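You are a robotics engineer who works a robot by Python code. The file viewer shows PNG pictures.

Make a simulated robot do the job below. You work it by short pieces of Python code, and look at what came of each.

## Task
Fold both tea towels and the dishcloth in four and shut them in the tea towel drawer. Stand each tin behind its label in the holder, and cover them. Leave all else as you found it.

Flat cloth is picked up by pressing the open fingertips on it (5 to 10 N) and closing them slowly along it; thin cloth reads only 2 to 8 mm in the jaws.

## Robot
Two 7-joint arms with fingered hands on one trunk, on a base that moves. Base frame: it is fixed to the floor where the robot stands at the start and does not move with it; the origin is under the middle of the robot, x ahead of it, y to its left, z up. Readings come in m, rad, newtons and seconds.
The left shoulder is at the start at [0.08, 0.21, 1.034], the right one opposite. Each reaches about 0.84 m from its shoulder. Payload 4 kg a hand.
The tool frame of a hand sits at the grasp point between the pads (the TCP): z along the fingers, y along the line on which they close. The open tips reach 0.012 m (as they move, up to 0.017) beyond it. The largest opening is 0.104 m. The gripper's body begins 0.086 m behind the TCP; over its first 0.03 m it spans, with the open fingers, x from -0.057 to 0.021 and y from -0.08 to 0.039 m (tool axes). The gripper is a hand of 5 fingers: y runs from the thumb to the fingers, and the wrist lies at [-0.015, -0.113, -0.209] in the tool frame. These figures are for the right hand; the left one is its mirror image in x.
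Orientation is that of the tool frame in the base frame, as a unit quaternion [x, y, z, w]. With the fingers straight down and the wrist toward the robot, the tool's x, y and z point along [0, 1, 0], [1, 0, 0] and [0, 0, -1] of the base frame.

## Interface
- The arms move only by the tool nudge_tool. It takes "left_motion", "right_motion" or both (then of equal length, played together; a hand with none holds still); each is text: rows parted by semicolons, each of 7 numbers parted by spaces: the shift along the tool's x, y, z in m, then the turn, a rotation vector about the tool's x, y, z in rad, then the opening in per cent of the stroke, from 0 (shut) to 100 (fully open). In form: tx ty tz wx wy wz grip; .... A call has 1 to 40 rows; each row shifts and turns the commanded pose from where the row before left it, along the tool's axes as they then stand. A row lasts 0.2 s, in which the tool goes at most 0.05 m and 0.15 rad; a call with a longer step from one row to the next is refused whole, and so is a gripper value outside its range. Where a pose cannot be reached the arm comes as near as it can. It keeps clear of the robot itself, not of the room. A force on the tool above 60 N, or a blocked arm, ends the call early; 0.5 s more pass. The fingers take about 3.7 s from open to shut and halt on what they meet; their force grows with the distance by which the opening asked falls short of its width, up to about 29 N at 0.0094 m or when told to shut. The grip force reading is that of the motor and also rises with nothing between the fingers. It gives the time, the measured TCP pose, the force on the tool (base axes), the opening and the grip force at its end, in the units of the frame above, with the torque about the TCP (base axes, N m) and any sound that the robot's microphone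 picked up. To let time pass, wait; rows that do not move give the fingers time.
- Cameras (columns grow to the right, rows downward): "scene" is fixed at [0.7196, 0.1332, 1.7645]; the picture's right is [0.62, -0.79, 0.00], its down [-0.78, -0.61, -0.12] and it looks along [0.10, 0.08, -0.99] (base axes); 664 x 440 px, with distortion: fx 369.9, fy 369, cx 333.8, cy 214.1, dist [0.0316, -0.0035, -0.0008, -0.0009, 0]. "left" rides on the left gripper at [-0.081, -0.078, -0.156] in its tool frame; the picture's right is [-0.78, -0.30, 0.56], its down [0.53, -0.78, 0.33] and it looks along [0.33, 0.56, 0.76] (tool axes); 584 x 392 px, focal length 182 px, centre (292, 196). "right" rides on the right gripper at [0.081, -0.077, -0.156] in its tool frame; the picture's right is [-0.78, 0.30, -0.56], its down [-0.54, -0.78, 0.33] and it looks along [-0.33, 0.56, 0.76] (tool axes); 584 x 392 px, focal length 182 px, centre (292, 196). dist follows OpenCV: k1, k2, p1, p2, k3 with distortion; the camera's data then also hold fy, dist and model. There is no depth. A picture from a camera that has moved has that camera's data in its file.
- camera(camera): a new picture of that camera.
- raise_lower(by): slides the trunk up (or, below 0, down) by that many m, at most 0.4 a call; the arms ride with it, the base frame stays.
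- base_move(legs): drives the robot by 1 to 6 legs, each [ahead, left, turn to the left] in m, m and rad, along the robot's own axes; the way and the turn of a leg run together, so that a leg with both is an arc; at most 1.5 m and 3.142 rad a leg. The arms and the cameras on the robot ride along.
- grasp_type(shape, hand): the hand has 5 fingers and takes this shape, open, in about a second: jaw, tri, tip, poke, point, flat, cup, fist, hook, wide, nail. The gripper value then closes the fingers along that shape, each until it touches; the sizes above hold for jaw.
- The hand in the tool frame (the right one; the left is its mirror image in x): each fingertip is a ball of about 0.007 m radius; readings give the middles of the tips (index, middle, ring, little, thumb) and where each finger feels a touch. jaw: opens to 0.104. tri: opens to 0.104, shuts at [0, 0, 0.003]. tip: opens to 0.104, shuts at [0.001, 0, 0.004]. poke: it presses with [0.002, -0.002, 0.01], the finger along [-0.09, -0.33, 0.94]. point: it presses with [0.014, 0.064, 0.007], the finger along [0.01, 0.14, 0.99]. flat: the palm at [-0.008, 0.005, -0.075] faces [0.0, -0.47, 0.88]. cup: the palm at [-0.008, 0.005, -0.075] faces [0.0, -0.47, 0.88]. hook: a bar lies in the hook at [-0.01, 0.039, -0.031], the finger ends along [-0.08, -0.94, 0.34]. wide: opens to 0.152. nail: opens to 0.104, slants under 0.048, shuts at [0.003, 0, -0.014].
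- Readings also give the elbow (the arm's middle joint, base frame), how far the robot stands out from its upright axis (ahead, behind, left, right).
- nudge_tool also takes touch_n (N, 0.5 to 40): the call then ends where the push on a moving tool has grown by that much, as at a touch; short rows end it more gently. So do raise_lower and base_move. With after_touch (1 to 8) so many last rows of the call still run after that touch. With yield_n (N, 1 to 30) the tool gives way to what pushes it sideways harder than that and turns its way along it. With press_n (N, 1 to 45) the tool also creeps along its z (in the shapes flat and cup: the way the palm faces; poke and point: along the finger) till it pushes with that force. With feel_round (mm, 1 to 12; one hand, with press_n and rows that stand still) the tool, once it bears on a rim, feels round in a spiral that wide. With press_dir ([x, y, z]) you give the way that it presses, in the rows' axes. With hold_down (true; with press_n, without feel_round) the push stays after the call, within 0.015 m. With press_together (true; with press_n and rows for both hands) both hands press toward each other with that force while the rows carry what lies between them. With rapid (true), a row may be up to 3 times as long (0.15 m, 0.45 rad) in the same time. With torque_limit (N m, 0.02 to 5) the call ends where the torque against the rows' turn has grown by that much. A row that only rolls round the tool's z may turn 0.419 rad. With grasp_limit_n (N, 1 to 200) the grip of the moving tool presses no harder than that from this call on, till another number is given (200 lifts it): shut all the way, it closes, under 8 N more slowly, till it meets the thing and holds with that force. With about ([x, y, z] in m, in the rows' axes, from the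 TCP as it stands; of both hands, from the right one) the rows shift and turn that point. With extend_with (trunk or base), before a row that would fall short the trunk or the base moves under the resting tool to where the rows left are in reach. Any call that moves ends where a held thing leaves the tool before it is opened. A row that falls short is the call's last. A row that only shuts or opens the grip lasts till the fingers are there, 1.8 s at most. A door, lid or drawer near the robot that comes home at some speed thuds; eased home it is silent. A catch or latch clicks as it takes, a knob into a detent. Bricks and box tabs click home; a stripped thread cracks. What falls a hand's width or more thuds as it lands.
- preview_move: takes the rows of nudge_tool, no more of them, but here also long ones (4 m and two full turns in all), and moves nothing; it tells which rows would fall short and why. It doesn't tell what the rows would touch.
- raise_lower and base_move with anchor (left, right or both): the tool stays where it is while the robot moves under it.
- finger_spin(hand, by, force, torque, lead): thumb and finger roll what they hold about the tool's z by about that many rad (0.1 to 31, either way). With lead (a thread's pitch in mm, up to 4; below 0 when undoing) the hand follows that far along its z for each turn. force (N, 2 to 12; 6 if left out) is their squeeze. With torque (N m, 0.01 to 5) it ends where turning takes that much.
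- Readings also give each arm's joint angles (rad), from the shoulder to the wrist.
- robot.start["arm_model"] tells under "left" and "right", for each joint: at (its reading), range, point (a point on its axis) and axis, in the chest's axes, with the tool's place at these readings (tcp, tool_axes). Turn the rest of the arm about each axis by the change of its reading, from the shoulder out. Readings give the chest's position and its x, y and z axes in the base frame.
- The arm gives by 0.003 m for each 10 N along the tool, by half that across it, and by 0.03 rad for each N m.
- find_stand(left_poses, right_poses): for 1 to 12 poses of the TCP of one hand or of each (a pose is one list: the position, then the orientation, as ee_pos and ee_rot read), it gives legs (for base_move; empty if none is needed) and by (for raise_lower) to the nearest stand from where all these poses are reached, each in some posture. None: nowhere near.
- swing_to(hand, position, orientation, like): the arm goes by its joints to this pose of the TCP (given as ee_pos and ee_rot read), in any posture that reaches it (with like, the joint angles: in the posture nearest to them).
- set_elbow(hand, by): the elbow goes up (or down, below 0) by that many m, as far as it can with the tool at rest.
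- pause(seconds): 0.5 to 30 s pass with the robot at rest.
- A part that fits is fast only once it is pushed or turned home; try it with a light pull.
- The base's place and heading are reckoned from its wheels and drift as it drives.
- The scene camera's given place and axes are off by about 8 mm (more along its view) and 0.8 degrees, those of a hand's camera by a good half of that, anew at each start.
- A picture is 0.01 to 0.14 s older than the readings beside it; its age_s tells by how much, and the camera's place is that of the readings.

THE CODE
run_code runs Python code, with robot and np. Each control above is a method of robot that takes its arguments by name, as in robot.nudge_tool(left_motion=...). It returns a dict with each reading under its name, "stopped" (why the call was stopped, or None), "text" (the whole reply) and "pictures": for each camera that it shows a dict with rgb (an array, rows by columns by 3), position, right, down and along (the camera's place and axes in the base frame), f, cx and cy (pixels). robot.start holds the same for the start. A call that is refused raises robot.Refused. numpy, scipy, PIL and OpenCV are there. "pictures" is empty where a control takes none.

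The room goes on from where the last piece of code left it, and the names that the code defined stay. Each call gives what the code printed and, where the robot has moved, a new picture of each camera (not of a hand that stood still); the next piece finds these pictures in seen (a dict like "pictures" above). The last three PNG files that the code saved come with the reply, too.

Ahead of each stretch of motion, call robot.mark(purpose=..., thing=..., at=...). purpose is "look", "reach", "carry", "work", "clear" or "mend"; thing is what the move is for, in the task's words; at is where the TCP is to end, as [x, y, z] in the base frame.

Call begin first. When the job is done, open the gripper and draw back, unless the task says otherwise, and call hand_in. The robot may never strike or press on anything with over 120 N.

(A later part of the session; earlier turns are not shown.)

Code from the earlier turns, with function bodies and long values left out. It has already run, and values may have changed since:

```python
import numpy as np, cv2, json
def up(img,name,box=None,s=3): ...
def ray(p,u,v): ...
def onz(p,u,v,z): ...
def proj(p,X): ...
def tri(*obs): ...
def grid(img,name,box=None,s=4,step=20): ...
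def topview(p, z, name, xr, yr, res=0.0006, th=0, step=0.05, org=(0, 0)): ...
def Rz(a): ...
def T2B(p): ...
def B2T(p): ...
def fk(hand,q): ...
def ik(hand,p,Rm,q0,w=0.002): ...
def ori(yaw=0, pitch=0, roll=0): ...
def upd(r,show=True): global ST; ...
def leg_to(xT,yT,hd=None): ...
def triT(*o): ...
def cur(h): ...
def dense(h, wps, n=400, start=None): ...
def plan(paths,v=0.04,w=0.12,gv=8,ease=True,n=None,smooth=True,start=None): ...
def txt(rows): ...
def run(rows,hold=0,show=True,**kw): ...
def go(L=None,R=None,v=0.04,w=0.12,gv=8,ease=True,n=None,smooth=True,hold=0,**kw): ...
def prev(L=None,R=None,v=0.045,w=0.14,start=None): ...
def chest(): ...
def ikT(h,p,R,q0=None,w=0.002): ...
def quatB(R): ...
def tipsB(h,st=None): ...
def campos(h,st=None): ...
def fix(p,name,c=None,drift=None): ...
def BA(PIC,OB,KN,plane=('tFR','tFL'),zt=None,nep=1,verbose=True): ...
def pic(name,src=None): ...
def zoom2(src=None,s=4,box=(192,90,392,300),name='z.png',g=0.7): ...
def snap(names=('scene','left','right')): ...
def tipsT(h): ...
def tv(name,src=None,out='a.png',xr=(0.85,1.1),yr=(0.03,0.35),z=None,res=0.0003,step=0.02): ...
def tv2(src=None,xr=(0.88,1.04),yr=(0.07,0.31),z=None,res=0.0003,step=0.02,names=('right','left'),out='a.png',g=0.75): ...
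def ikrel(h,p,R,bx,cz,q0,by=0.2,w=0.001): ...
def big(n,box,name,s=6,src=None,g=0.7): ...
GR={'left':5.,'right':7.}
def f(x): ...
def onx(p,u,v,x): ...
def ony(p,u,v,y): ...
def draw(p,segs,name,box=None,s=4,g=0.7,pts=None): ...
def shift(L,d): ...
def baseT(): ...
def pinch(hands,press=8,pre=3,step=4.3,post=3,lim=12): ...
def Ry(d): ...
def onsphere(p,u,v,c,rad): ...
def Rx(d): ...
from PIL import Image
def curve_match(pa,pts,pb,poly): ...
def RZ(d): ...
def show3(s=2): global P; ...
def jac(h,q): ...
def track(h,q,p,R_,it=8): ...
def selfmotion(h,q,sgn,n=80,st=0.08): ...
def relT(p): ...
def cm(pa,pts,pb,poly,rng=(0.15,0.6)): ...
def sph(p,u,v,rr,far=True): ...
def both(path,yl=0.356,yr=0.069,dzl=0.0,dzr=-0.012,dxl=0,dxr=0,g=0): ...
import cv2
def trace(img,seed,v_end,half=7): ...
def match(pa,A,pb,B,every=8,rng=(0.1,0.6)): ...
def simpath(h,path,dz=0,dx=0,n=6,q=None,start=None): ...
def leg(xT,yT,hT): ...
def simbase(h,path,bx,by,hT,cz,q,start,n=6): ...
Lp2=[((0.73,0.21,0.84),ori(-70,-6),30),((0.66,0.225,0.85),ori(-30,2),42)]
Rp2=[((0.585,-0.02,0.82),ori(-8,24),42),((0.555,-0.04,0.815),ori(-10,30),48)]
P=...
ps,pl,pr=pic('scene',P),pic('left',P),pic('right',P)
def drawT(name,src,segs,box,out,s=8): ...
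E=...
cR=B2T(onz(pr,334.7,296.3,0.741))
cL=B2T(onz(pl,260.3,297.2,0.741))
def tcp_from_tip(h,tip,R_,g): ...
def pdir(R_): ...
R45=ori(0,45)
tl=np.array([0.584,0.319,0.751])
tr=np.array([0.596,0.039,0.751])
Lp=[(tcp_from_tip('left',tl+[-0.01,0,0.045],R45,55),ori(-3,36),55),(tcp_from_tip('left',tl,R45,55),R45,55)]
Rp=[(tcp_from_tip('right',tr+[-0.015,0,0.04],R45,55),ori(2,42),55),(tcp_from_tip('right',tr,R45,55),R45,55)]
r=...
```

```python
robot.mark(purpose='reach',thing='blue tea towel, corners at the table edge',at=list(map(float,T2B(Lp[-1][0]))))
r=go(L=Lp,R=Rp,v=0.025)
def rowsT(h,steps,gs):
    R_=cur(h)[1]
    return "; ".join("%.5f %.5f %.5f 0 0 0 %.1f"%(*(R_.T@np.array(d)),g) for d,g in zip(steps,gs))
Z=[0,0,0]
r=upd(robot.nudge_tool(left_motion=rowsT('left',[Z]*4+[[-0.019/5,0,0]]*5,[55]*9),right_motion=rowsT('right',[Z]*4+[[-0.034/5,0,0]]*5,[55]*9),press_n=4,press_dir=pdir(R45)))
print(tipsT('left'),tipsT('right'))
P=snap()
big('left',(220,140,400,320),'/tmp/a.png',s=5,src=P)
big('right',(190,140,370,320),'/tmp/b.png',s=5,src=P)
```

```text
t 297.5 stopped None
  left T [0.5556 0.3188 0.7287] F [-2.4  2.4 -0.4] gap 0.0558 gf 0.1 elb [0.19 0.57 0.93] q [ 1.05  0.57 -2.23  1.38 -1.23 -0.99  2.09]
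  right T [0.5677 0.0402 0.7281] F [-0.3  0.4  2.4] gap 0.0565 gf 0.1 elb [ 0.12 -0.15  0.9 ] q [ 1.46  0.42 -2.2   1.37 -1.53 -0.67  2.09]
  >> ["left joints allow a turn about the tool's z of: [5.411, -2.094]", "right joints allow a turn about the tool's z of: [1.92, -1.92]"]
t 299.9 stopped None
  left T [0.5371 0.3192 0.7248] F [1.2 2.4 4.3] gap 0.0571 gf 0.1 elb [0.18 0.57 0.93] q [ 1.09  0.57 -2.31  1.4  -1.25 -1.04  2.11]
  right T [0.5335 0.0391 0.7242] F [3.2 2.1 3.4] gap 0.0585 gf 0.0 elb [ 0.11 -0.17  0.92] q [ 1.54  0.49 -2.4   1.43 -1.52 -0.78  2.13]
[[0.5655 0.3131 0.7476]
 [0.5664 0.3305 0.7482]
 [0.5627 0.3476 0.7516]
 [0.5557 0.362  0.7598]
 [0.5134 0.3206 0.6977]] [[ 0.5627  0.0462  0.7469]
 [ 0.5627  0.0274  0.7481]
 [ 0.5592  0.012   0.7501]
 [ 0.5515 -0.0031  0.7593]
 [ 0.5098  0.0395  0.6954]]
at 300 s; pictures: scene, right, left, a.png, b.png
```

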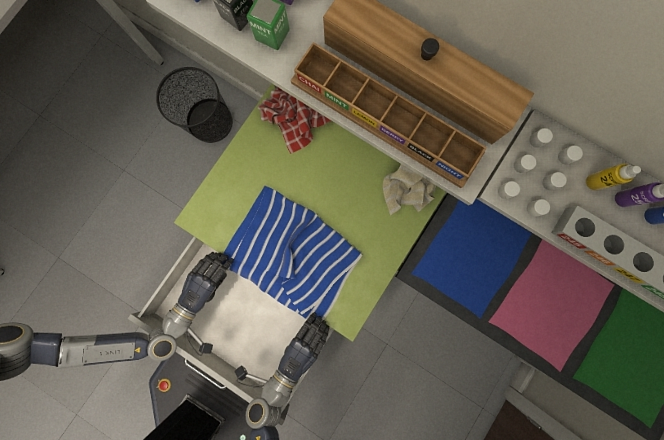

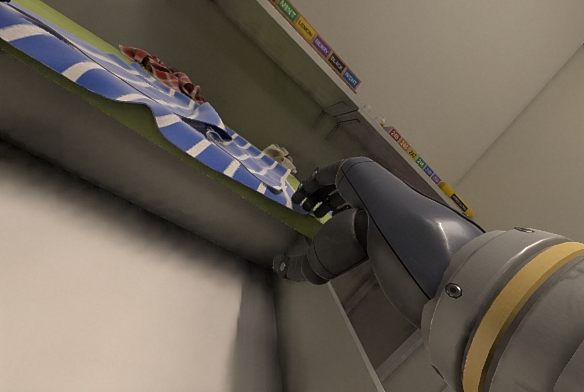

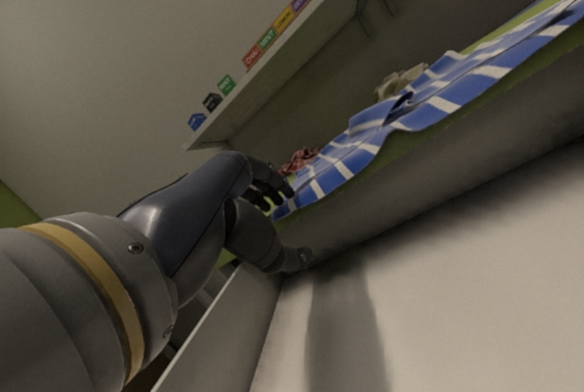

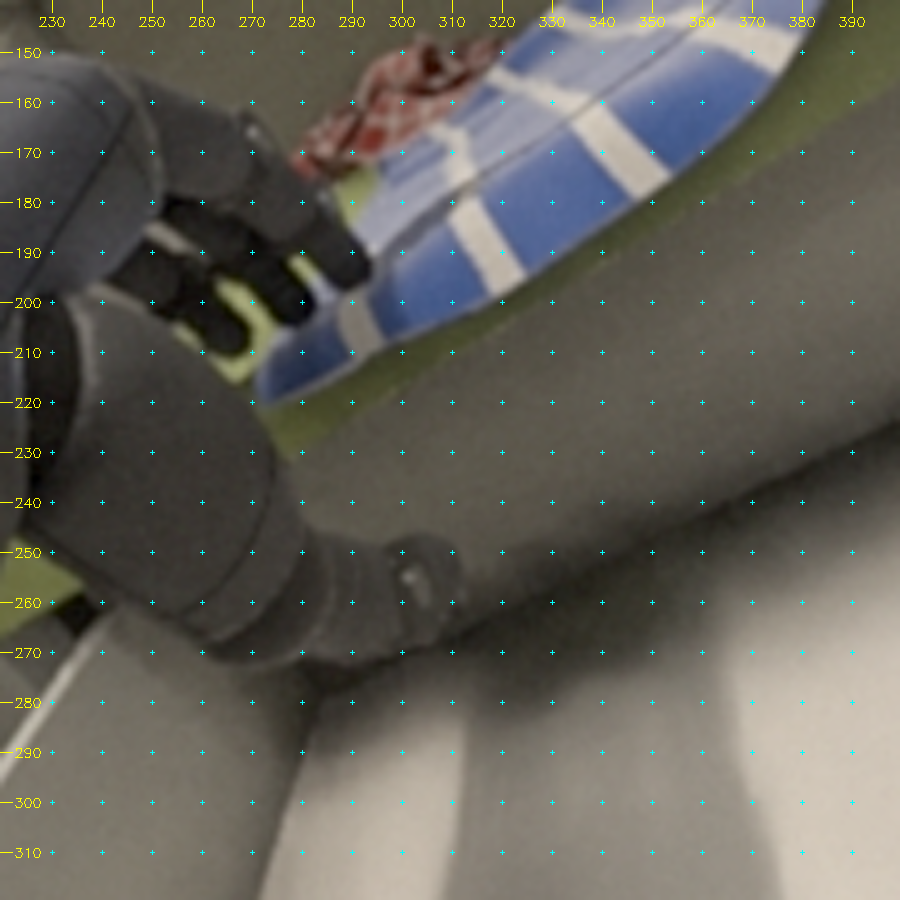

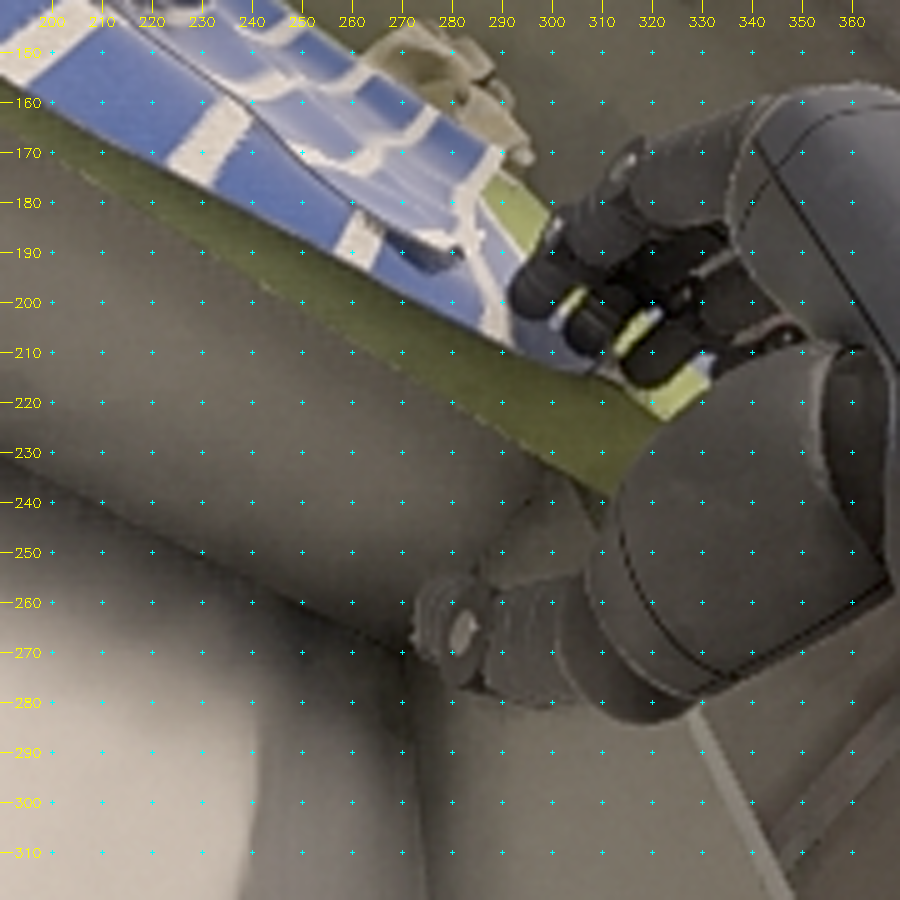

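```python
tv('scene',P,'/tmp/a.png',xr=(0.50,0.66),yr=(-0.02,0.40),z=0.743,res=0.0003)
ps,pl,pr=pic('scene',P),pic('left',P),pic('right',P)
for n,(u,v),y in [('s8',(289,209),0.05),('s7',(260.5,193),0.084),('s6',(227,176),0.117)]:
    print(n,[np.round(B2T(onz(pr,u,v,z)),3) for z in (0.743,0.739,0.735)])
for n,(u,v),y in [('corner',(271,221),0.34),('s0',(293,210),0.31),('s1',(321,198),0.277)]:
    print(n,[np.round(B2T(onz(pl,u,v,z)),3) for z in (0.743,0.737,0.731)])
```

```text
s8 [array([0.518, 0.061, 0.743]), array([0.536, 0.054, 0.739]), array([0.553, 0.047, 0.735])]
s7 [array([0.511, 0.092, 0.743]), array([0.527, 0.089, 0.739]), array([0.544, 0.085, 0.735])]
s6 [array([0.5  , 0.12 , 0.743]), array([0.515, 0.12 , 0.739]), array([0.53 , 0.12 , 0.735])]
corner [array([0.513, 0.324, 0.743]), array([0.541, 0.34 , 0.737]), array([0.568, 0.356, 0.731])]
s0 [array([0.502, 0.295, 0.743]), array([0.527, 0.306, 0.737]), array([0.553, 0.316, 0.731])]
s1 [array([0.487, 0.267, 0.743]), array([0.509, 0.272, 0.737]), array([0.531, 0.277, 0.731])]
at 300 s; pictures: a.png
```

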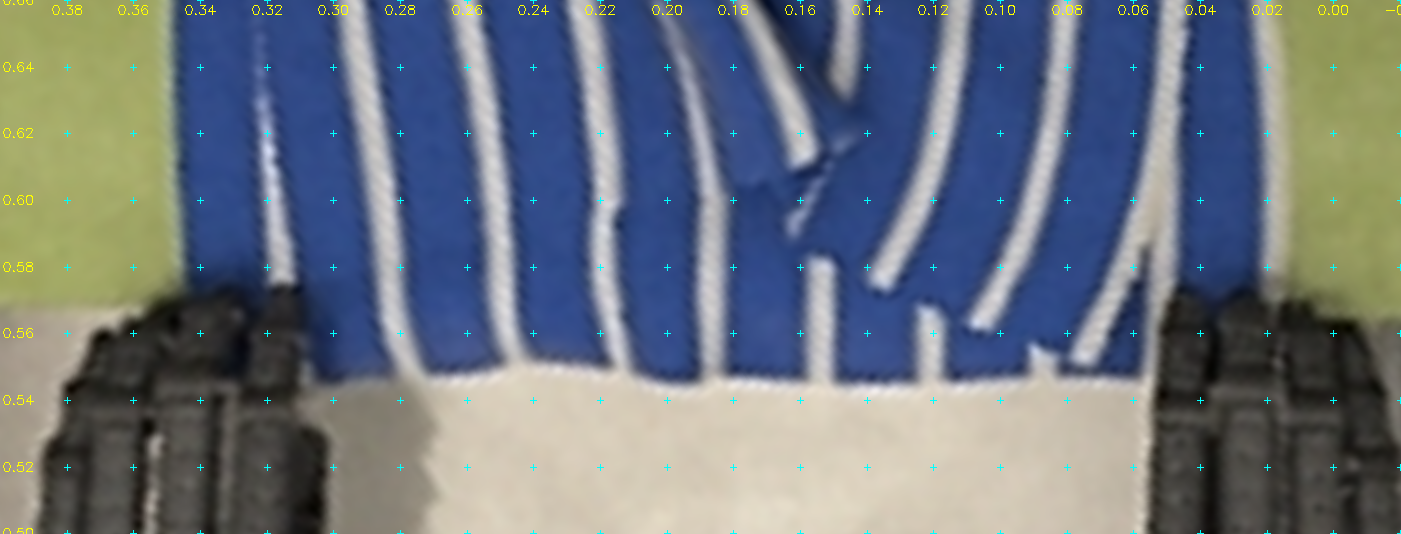

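```python
def edge_close(hands,g0,lift=0.004,back=0.005,lim=12,step=4.6):
    n=int(np.ceil(g0/step)); kw={}
    for h in hands:
        R_=cur(h)[1]; st=[]; gs=[]
        for i in range(n):
            d=R_[:,1]*0.052*g0/100/n+np.array([-back/n,0,lift*(0.6 if i==0 else 0.4/(n-1))])
            st.append(d); gs.append(g0*(1-(i+1)/n))
        st+=[[0,0,0]]*3; gs+=[0]*3
        kw[h+'_motion']=rowsT(h,st,np.abs(gs)); GR[h]=0
    return upd(robot.nudge_tool(grasp_limit_n=lim,**kw))
robot.mark(purpose='work',thing='blue tea towel: pinch both corners',at=list(map(float,T2B(np.array([0.552,0.319,0.749])))))
r=edge_close(['left','right'],55,lift=0.005)
print(tipsT('left'),tipsT('right'))
P=snap()
big('left',(220,140,400,320),'/tmp/a.png',s=5,src=P)
big('right',(190,140,370,320),'/tmp/b.png',s=5,src=P)
```

```text
t 304.3 stopped None
  left T [0.5519 0.3193 0.7487] F [ 0.1  2.1 -2.2] gap 0.0 gf 3.1 elb [0.18 0.58 0.93] q [ 1.09  0.6  -2.25  1.47 -1.18 -1.    2.02]
  right T [0.5493 0.0396 0.7478] F [-2.   1.2  3. ] gap 0.0 gf 12.3 elb [ 0.11 -0.16  0.92] q [ 1.53  0.49 -2.32  1.5  -1.44 -0.72  2.01]
[[0.5574 0.3121 0.749 ]
 [0.5572 0.3313 0.7476]
 [0.5553 0.3461 0.7509]
 [0.5475 0.3615 0.76  ]
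 [0.5505 0.3204 0.7438]] [[ 0.5542  0.0473  0.7473]
 [ 0.5541  0.0284  0.7463]
 [ 0.5495  0.0126  0.7476]
 [ 0.5428 -0.0022  0.7584]
 [ 0.5468  0.0401  0.7395]]
at 304 s; pictures: scene, right, left, a.png, b.png
```

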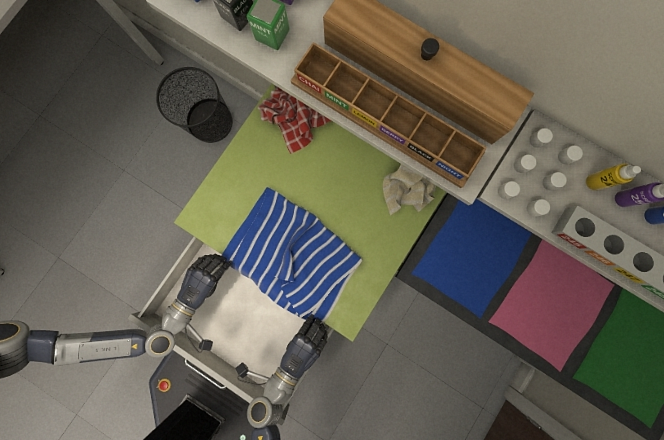

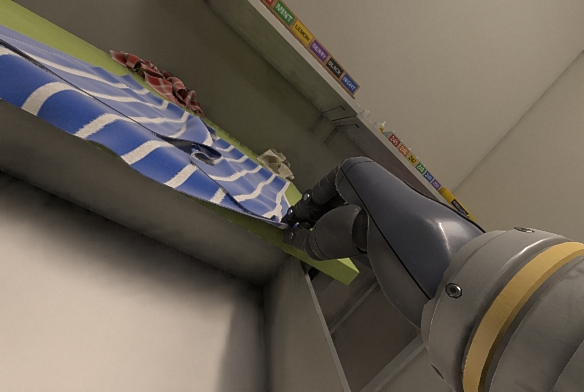

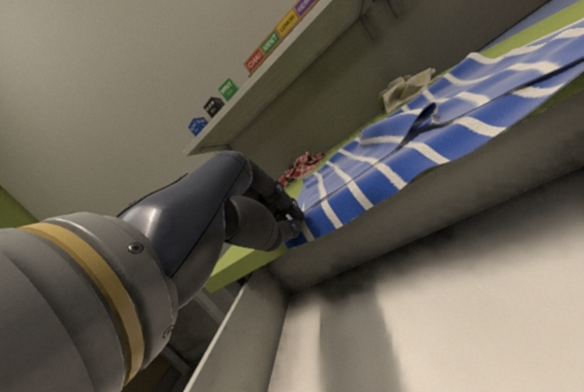

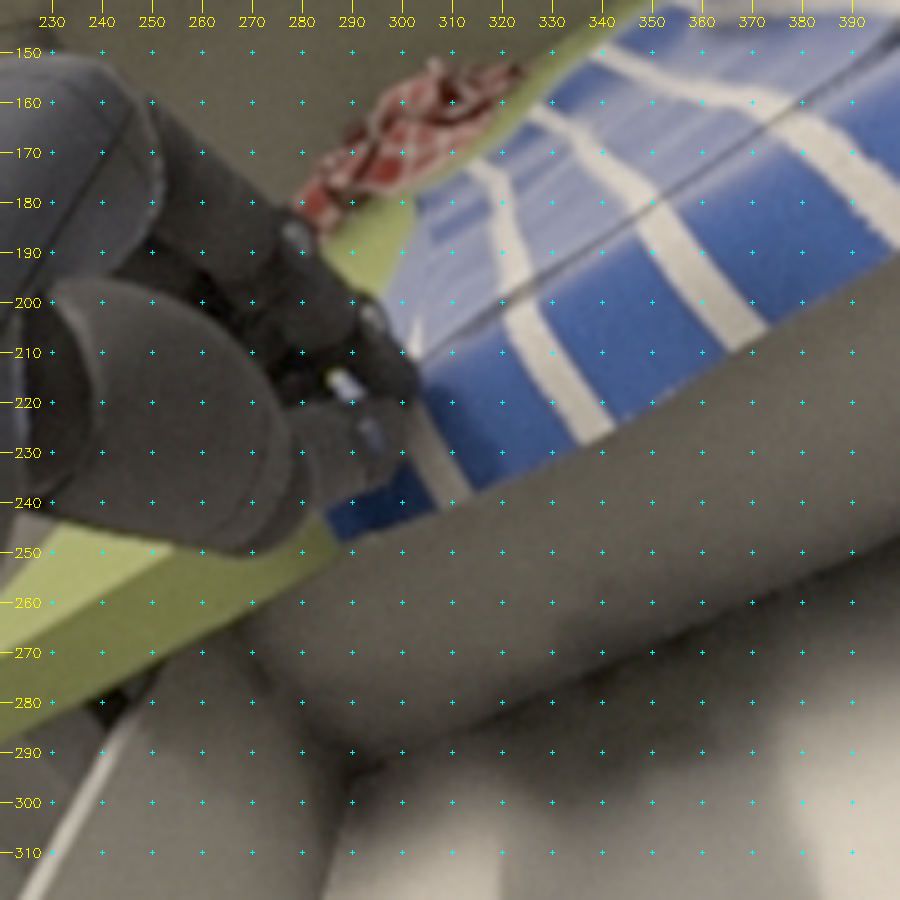

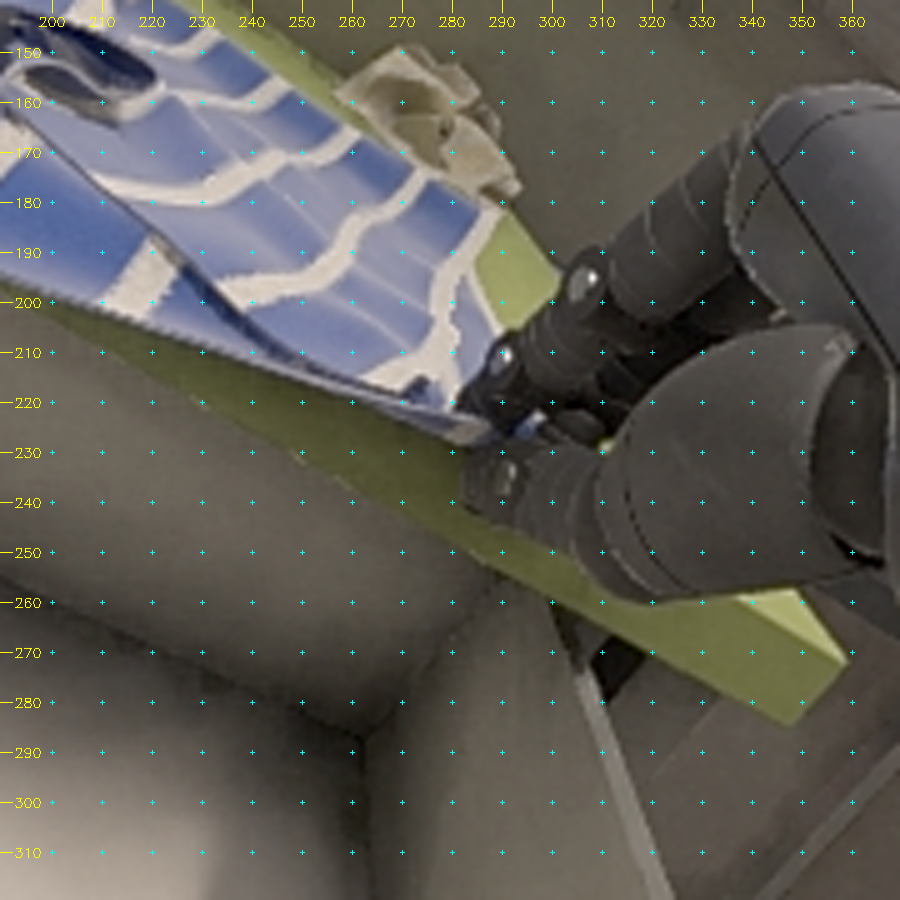

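```python
def rows_from_tips(h,seq,R_):
    # seq: list of (tip xyz, grip); returns row text from the present pose
    p0,R0=cur(h); out=[]
    for tip,g in seq:
        p=tcp_from_tip(h,tip,R_,g); out.append("%.5f %.5f %.5f 0 0 0 %.1f"%(*(R0.T@(p-p0)),g)); p0=p
    GR[h]=seq[-1][1]
    return "; ".join(out)
def lin(a,b,n): return [np.array(a)+(np.array(b)-np.array(a))*(i+1)/n for i in range(n)]
def edge_seq(e,y,zf,g0,pitch=45):
    s=np.cos(np.radians(pitch)); xF=e+0.015
    gc=((xF-(e-0.008))/s-0.014)/0.104*100
    n1=int(np.ceil((g0-gc)/4.6)); seq=[((xF,y,zf),g) for g in lin(g0,gc,n1)]
    for g in lin(gc,0,5):
        d=max(0.014+0.104*g/100,0.016); seq.append(((e-0.008+s*d,y,zf),abs(float(g))))
    x=seq[-1][0][0]
    seq+=[((x-0.001,y,zf+0.001),0),((x-0.003,y,zf+0.003),0),((x-0.004,y,zf+0.005),0),((x-0.004,y,zf+0.005),0)]
    return seq
kw={}
for h,e,y in [('left',0.5636,0.319),('right',0.560,0.039)]:
    t0=tipsT(h)[0].copy(); t0[1]=y; t0=cur(h)[0]+R45@np.array([0,0.007,0.0035])
    seq=[(p,float(g)) for p,g in zip(lin(t0,(e-0.002,y,0.757),4)+lin((e-0.002,y,0.757),(e+0.003,y,0.752),4),lin(0,40,8))]
    seq+=[((e+0.003,y,0.749),40),((e+0.003,y,0.7465),40),((e+0.003,y,0.7465),40)]+[(p,40) for p in lin((e+0.003,y,0.7465),(e+0.015,y,0.7465),3)]
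    kw[h+'_motion']=rows_from_tips(h,seq,R45)
robot.mark(purpose='mend',thing='blue tea towel: pinch both corners again',at=list(map(float,T2B(np.array([0.556,0.319,0.745])))))
r=upd(robot.nudge_tool(**kw))
print(tipsT('left'),tipsT('right'))
P=snap()
big('left',(220,140,400,320),'/tmp/a.png',s=5,src=P)
big('right',(190,140,370,320),'/tmp/b.png',s=5,src=P)
tv('scene',P,'/tmp/c.png',xr=(0.50,0.66),yr=(-0.02,0.40),z=0.743,res=0.0003)
```

```text
t 307.6 stopped None
  left T [0.5561 0.3185 0.7308] F [-0.4  1.4  4.8] gap 0.0417 gf 0.1 elb [0.19 0.57 0.93] q [ 1.04  0.57 -2.22  1.38 -1.23 -1.    2.09]
  right T [0.5525 0.0398 0.731 ] F [-2.1  0.9  5.1] gap 0.04 gf 0.1 elb [ 0.11 -0.16  0.91] q [ 1.5   0.46 -2.29  1.41 -1.51 -0.72  2.09]
[[0.5793 0.3123 0.7466]
 [0.5785 0.3299 0.7478]
 [0.5765 0.3453 0.7504]
 [0.5697 0.3617 0.7614]
 [0.5378 0.3185 0.7086]] [[ 0.5755  0.0461  0.7475]
 [ 0.5747  0.0285  0.7482]
 [ 0.5732  0.0118  0.752 ]
 [ 0.5657 -0.0016  0.7602]
 [ 0.5343  0.0396  0.7077]]
at 308 s; pictures: scene, right, left, a.png, b.png, c.png
```

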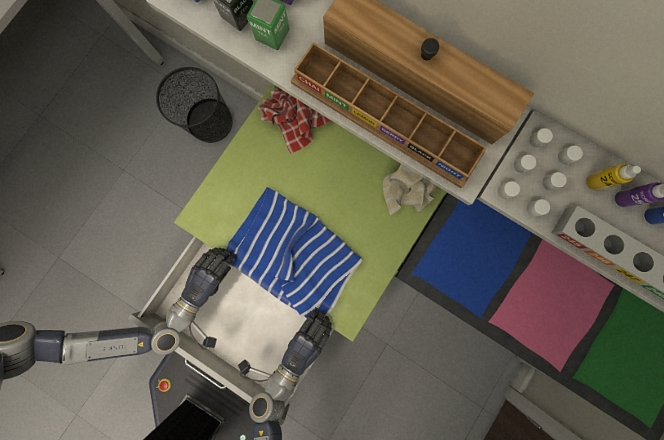

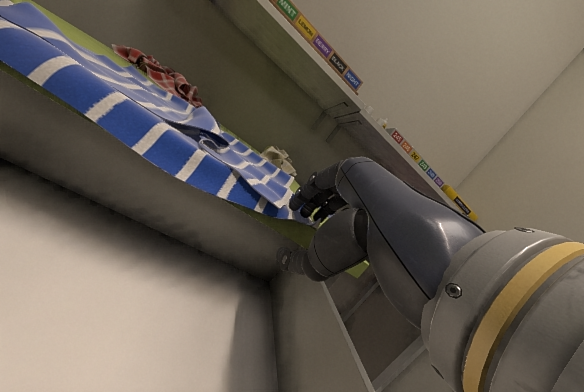

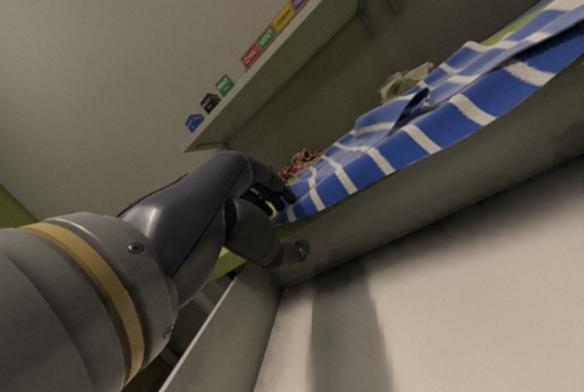

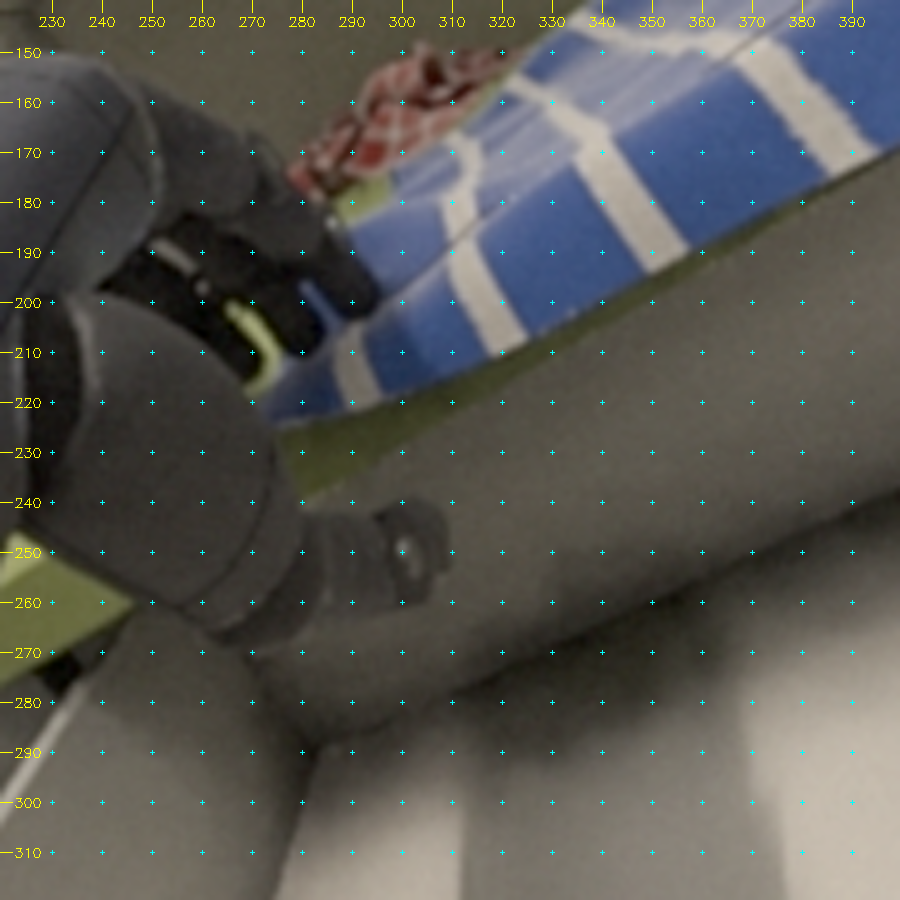

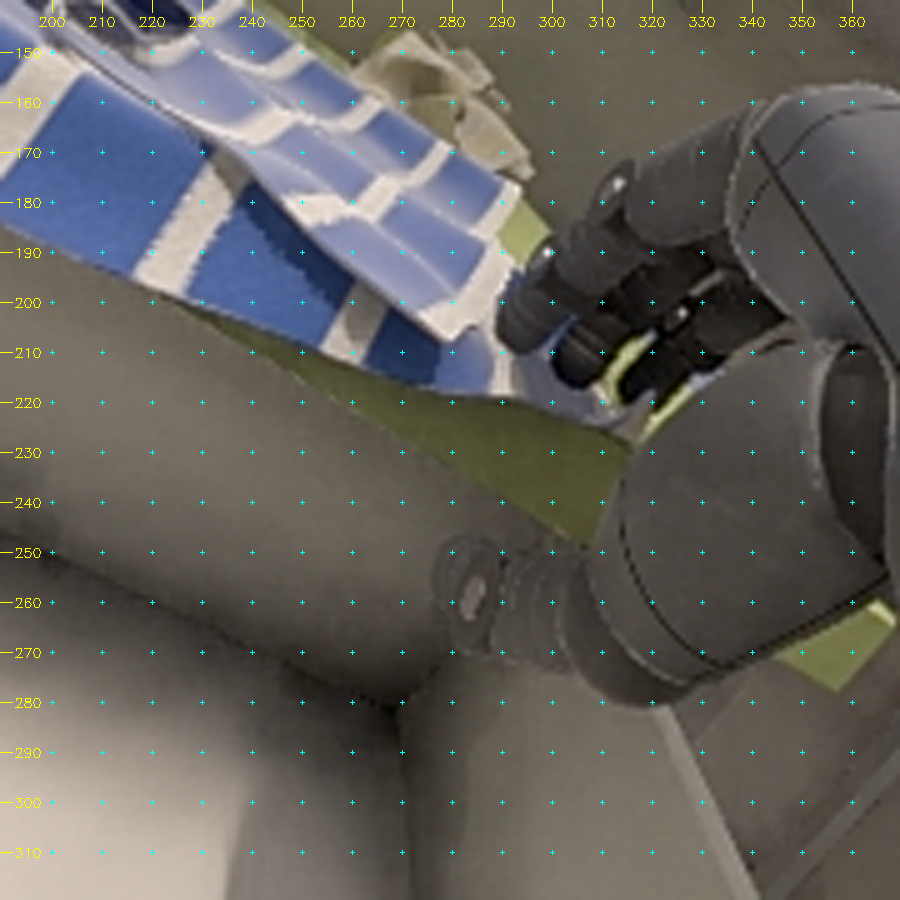

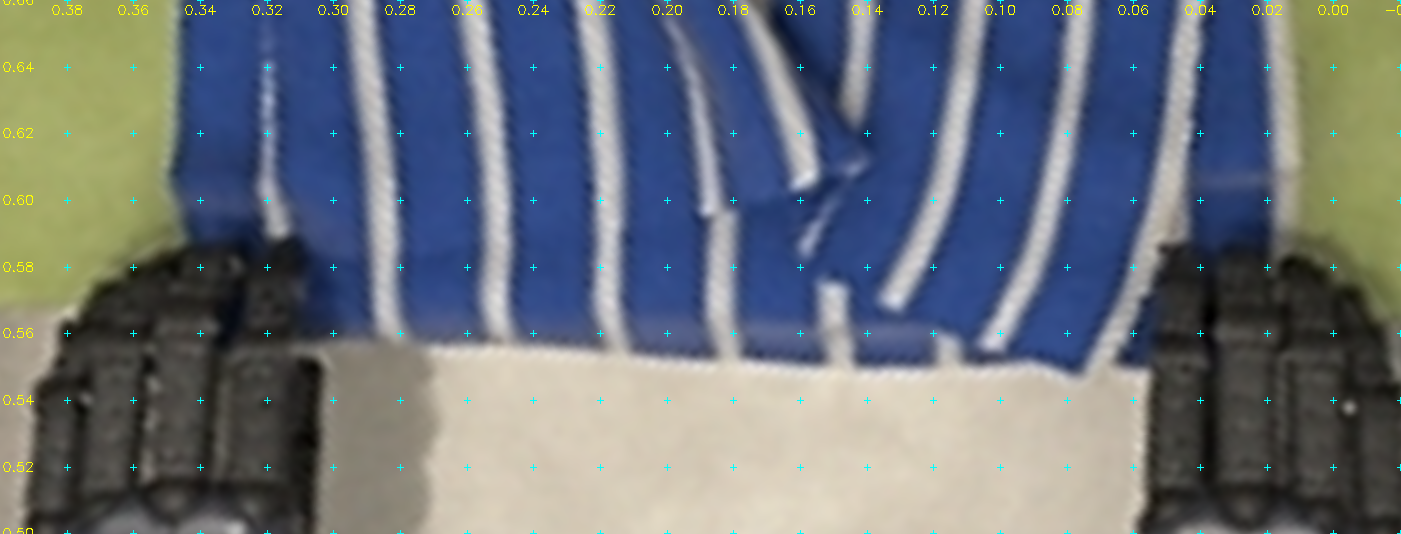

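```python
kw={}
for h,e,y in [('left',0.5641,0.319),('right',0.5602,0.039)]:
    kw[h+'_motion']=rows_from_tips(h,edge_seq(e,y,0.7472,40),R45)
r=upd(robot.nudge_tool(grasp_limit_n=12,**kw))
print(tipsT('left'),tipsT('right'))
P=snap()
big('left',(220,140,400,320),'/tmp/a.png',s=5,src=P)
big('right',(190,140,370,320),'/tmp/b.png',s=5,src=P)
```

```text
t 311.0 stopped None
  left T [0.5565 0.3192 0.7475] F [-1.1  1.8  0.8] gap 0.0008 gf 11.2 elb [0.19 0.57 0.93] q [ 1.07  0.6  -2.23  1.45 -1.18 -1.    2.02]
  right T [0.5527 0.0386 0.7476] F [ 0.3  1.  -1.2] gap 0.0045 gf 12.1 elb [ 0.11 -0.16  0.91] q [ 1.52  0.48 -2.3   1.49 -1.44 -0.71  2.01]
[[0.5649 0.313  0.75  ]
 [0.5659 0.3303 0.7516]
 [0.5597 0.3456 0.7501]
 [0.5526 0.3624 0.7599]
 [0.5551 0.3183 0.743 ]] [[ 0.5612  0.0444  0.7505]
 [ 0.5613  0.028   0.7524]
 [ 0.5556  0.0107  0.7499]
 [ 0.5486 -0.0047  0.7612]
 [ 0.5496  0.0398  0.7437]]
at 311 s; pictures: scene, right, left, a.png, b.png
```

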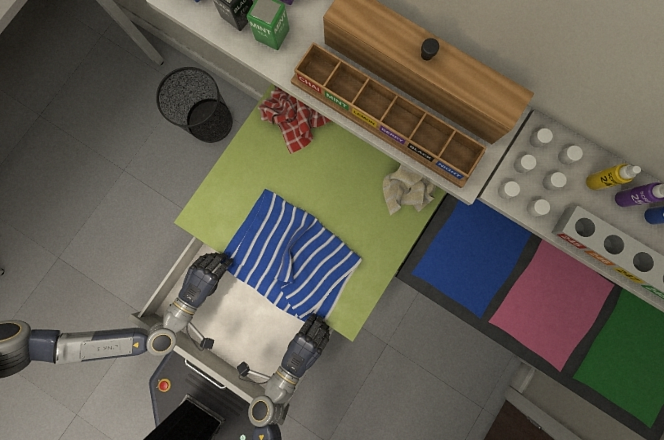

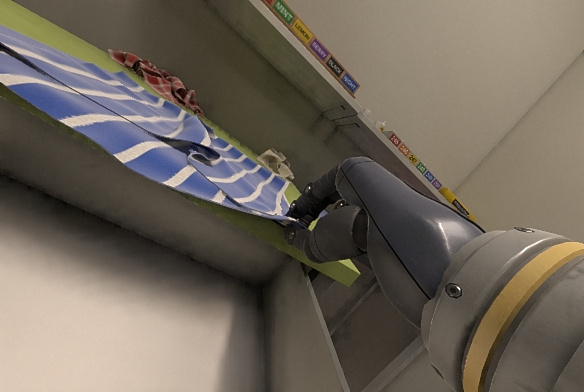

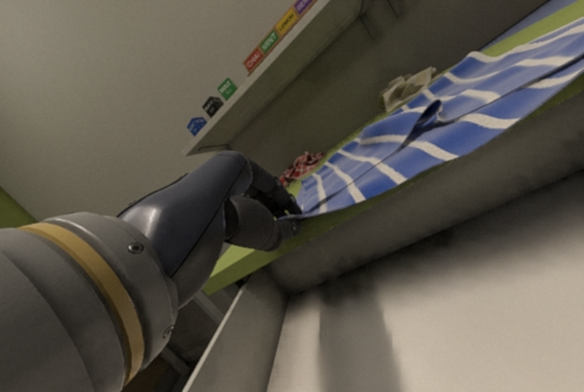

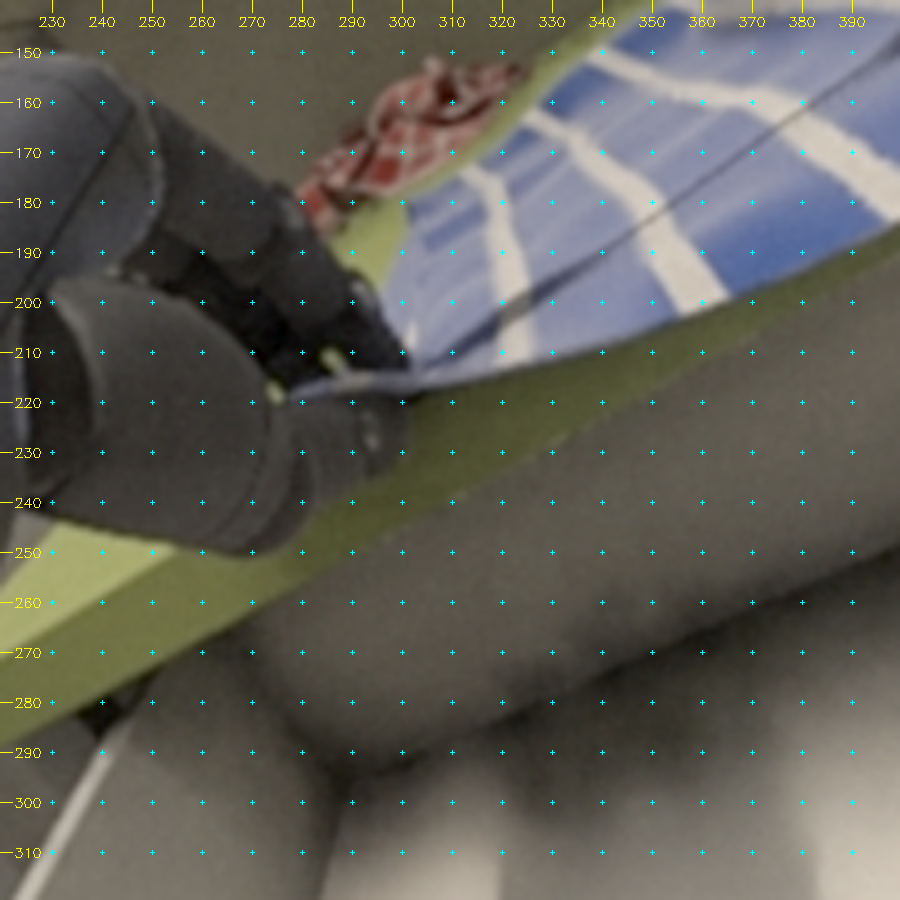

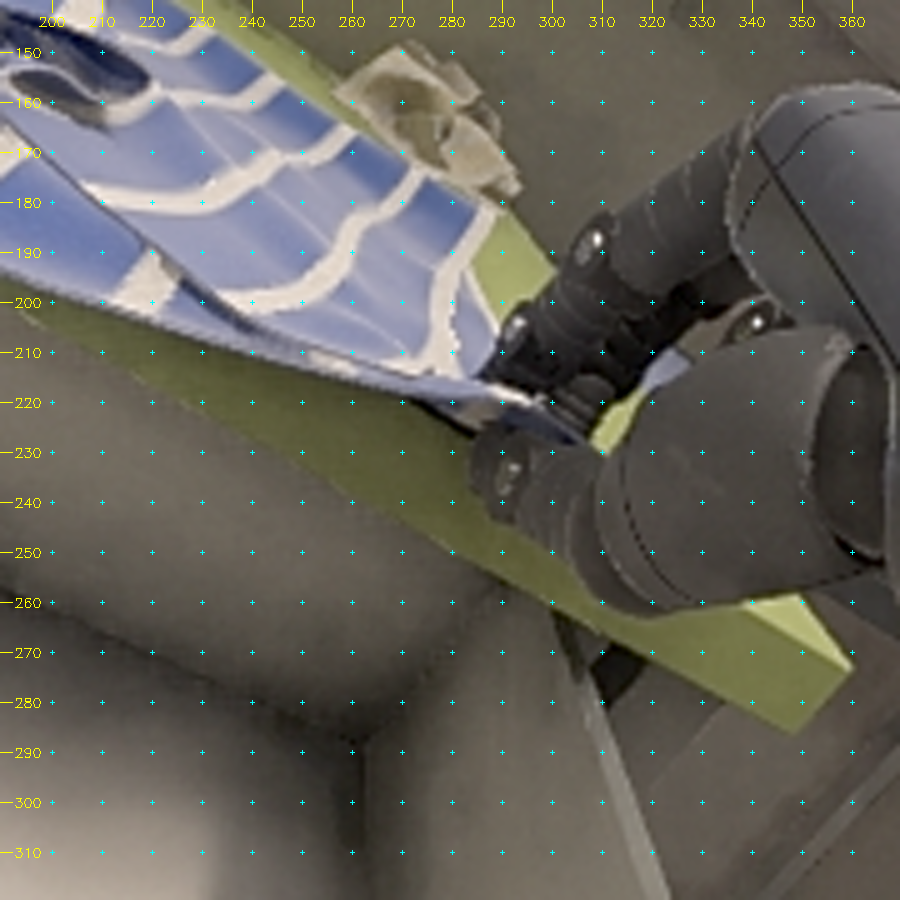

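```python
def both(path,yl=0.3425,yr=0.0575,dzl=0.0,dzr=0.0,dxl=0,dxr=0,g=0):
    return dict(L=[((x+dxl,yl,z+dzl),ori(0,p),g) for x,z,p in path],R=[((x+dxr,yr,z+dzr),ori(0,p),g) for x,z,p in path])
A=dict(L=[((0.556,0.322,0.80),ori(0,38),0),((0.565,0.333,0.92),ori(0,26),0),((0.56,0.3425,1.06),ori(0,22),0)],R=[((0.553,0.040,0.80),ori(0,38),0),((0.565,0.049,0.92),ori(0,26),0),((0.56,0.0575,1.06),ori(0,22),0)])
r=prev(**A); print(np.round(simpath('left',A['L']),2),np.round(simpath('right',A['R']),2))
if 'fall short' not in r['text']:
    robot.mark(purpose='work',thing='blue tea towel: lift it to hang open',at=list(map(float,T2B(np.array([0.56,0.3425,1.245])))))
    r=go(**A,v=0.028)
    r=upd(robot.raise_lower(by=0.185))
    show3()
```

```text
every row is in reach
left fingertips at the last pose, as now bent (base frame): [[0.536, 0.385, 1.059], [0.535, 0.402, 1.059], [0.527, 0.418, 1.061], [0.523, 0.433, 1.073], [0.524, 0.389, 1.056]]
right fingertips at the last pose, as now bent (base frame): [[0.56, 0.113, 1.059], [0.563, 0.096, 1.061], [0.557, 0.079, 1.061], [0.556, 0.064, 1.073], [0.547, 0.107, 1.057]]
[[ 1.07  0.6  -2.22  1.45 -1.18 -0.99  2.03]
 [ 1.11  0.68 -2.14  1.71 -0.84 -0.97  1.67]
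 [ 0.93  0.93 -1.69  2.01 -0.05 -1.22  1.17]
 [ 0.76  1.26 -1.2   2.08  0.51 -1.55  1.01]] [[ 1.52  0.48 -2.3   1.48 -1.44 -0.71  2.01]
 [ 1.53  0.51 -2.2   1.74 -0.91 -0.68  1.46]
 [ 1.01  0.68 -1.56  2.03 -0.08 -1.17  0.88]
 [ 0.65  1.08 -1.05  2.08  0.39 -1.65  0.84]]
t 315.1 stopped None
  left T [0.5599 0.3427 1.0592] F [0.8 2.1 0.2] gap 0.0001 gf 11.9 elb [0.31 0.62 1.07] q [ 0.75  1.25 -1.2   2.09  0.5  -1.57  1.  ]
  right T [0.5594 0.0578 1.0592] F [-0.1  2.2 -0.7] gap 0.0029 gf 12.1 elb [ 0.31 -0.2   1.04] q [ 0.71  1.16 -1.13  2.1   0.44 -1.61  0.92]
  >> ["left joints allow a turn about the tool's z of: [4.014, -1.745]", "right joints allow a turn about the tool's z of: [0.524, -4.014]"]
t 318.2 stopped None
  left T [0.5602 0.3427 1.2435] F [-1.6  0.   1. ] gap 0.0 gf 12.0 elb [0.31 0.62 1.26] q [ 0.75  1.25 -1.21  2.09  0.5  -1.56  1.01]
  right T [0.5595 0.058  1.2437] F [-0.8  2.   1.2] gap 0.0029 gf 12.1 elb [ 0.31 -0.2   1.23] q [ 0.71  1.15 -1.13  2.1   0.44 -1.61  0.92]
at 319 s; pictures: scene, right, left, scene.png, left.png, right.png
```

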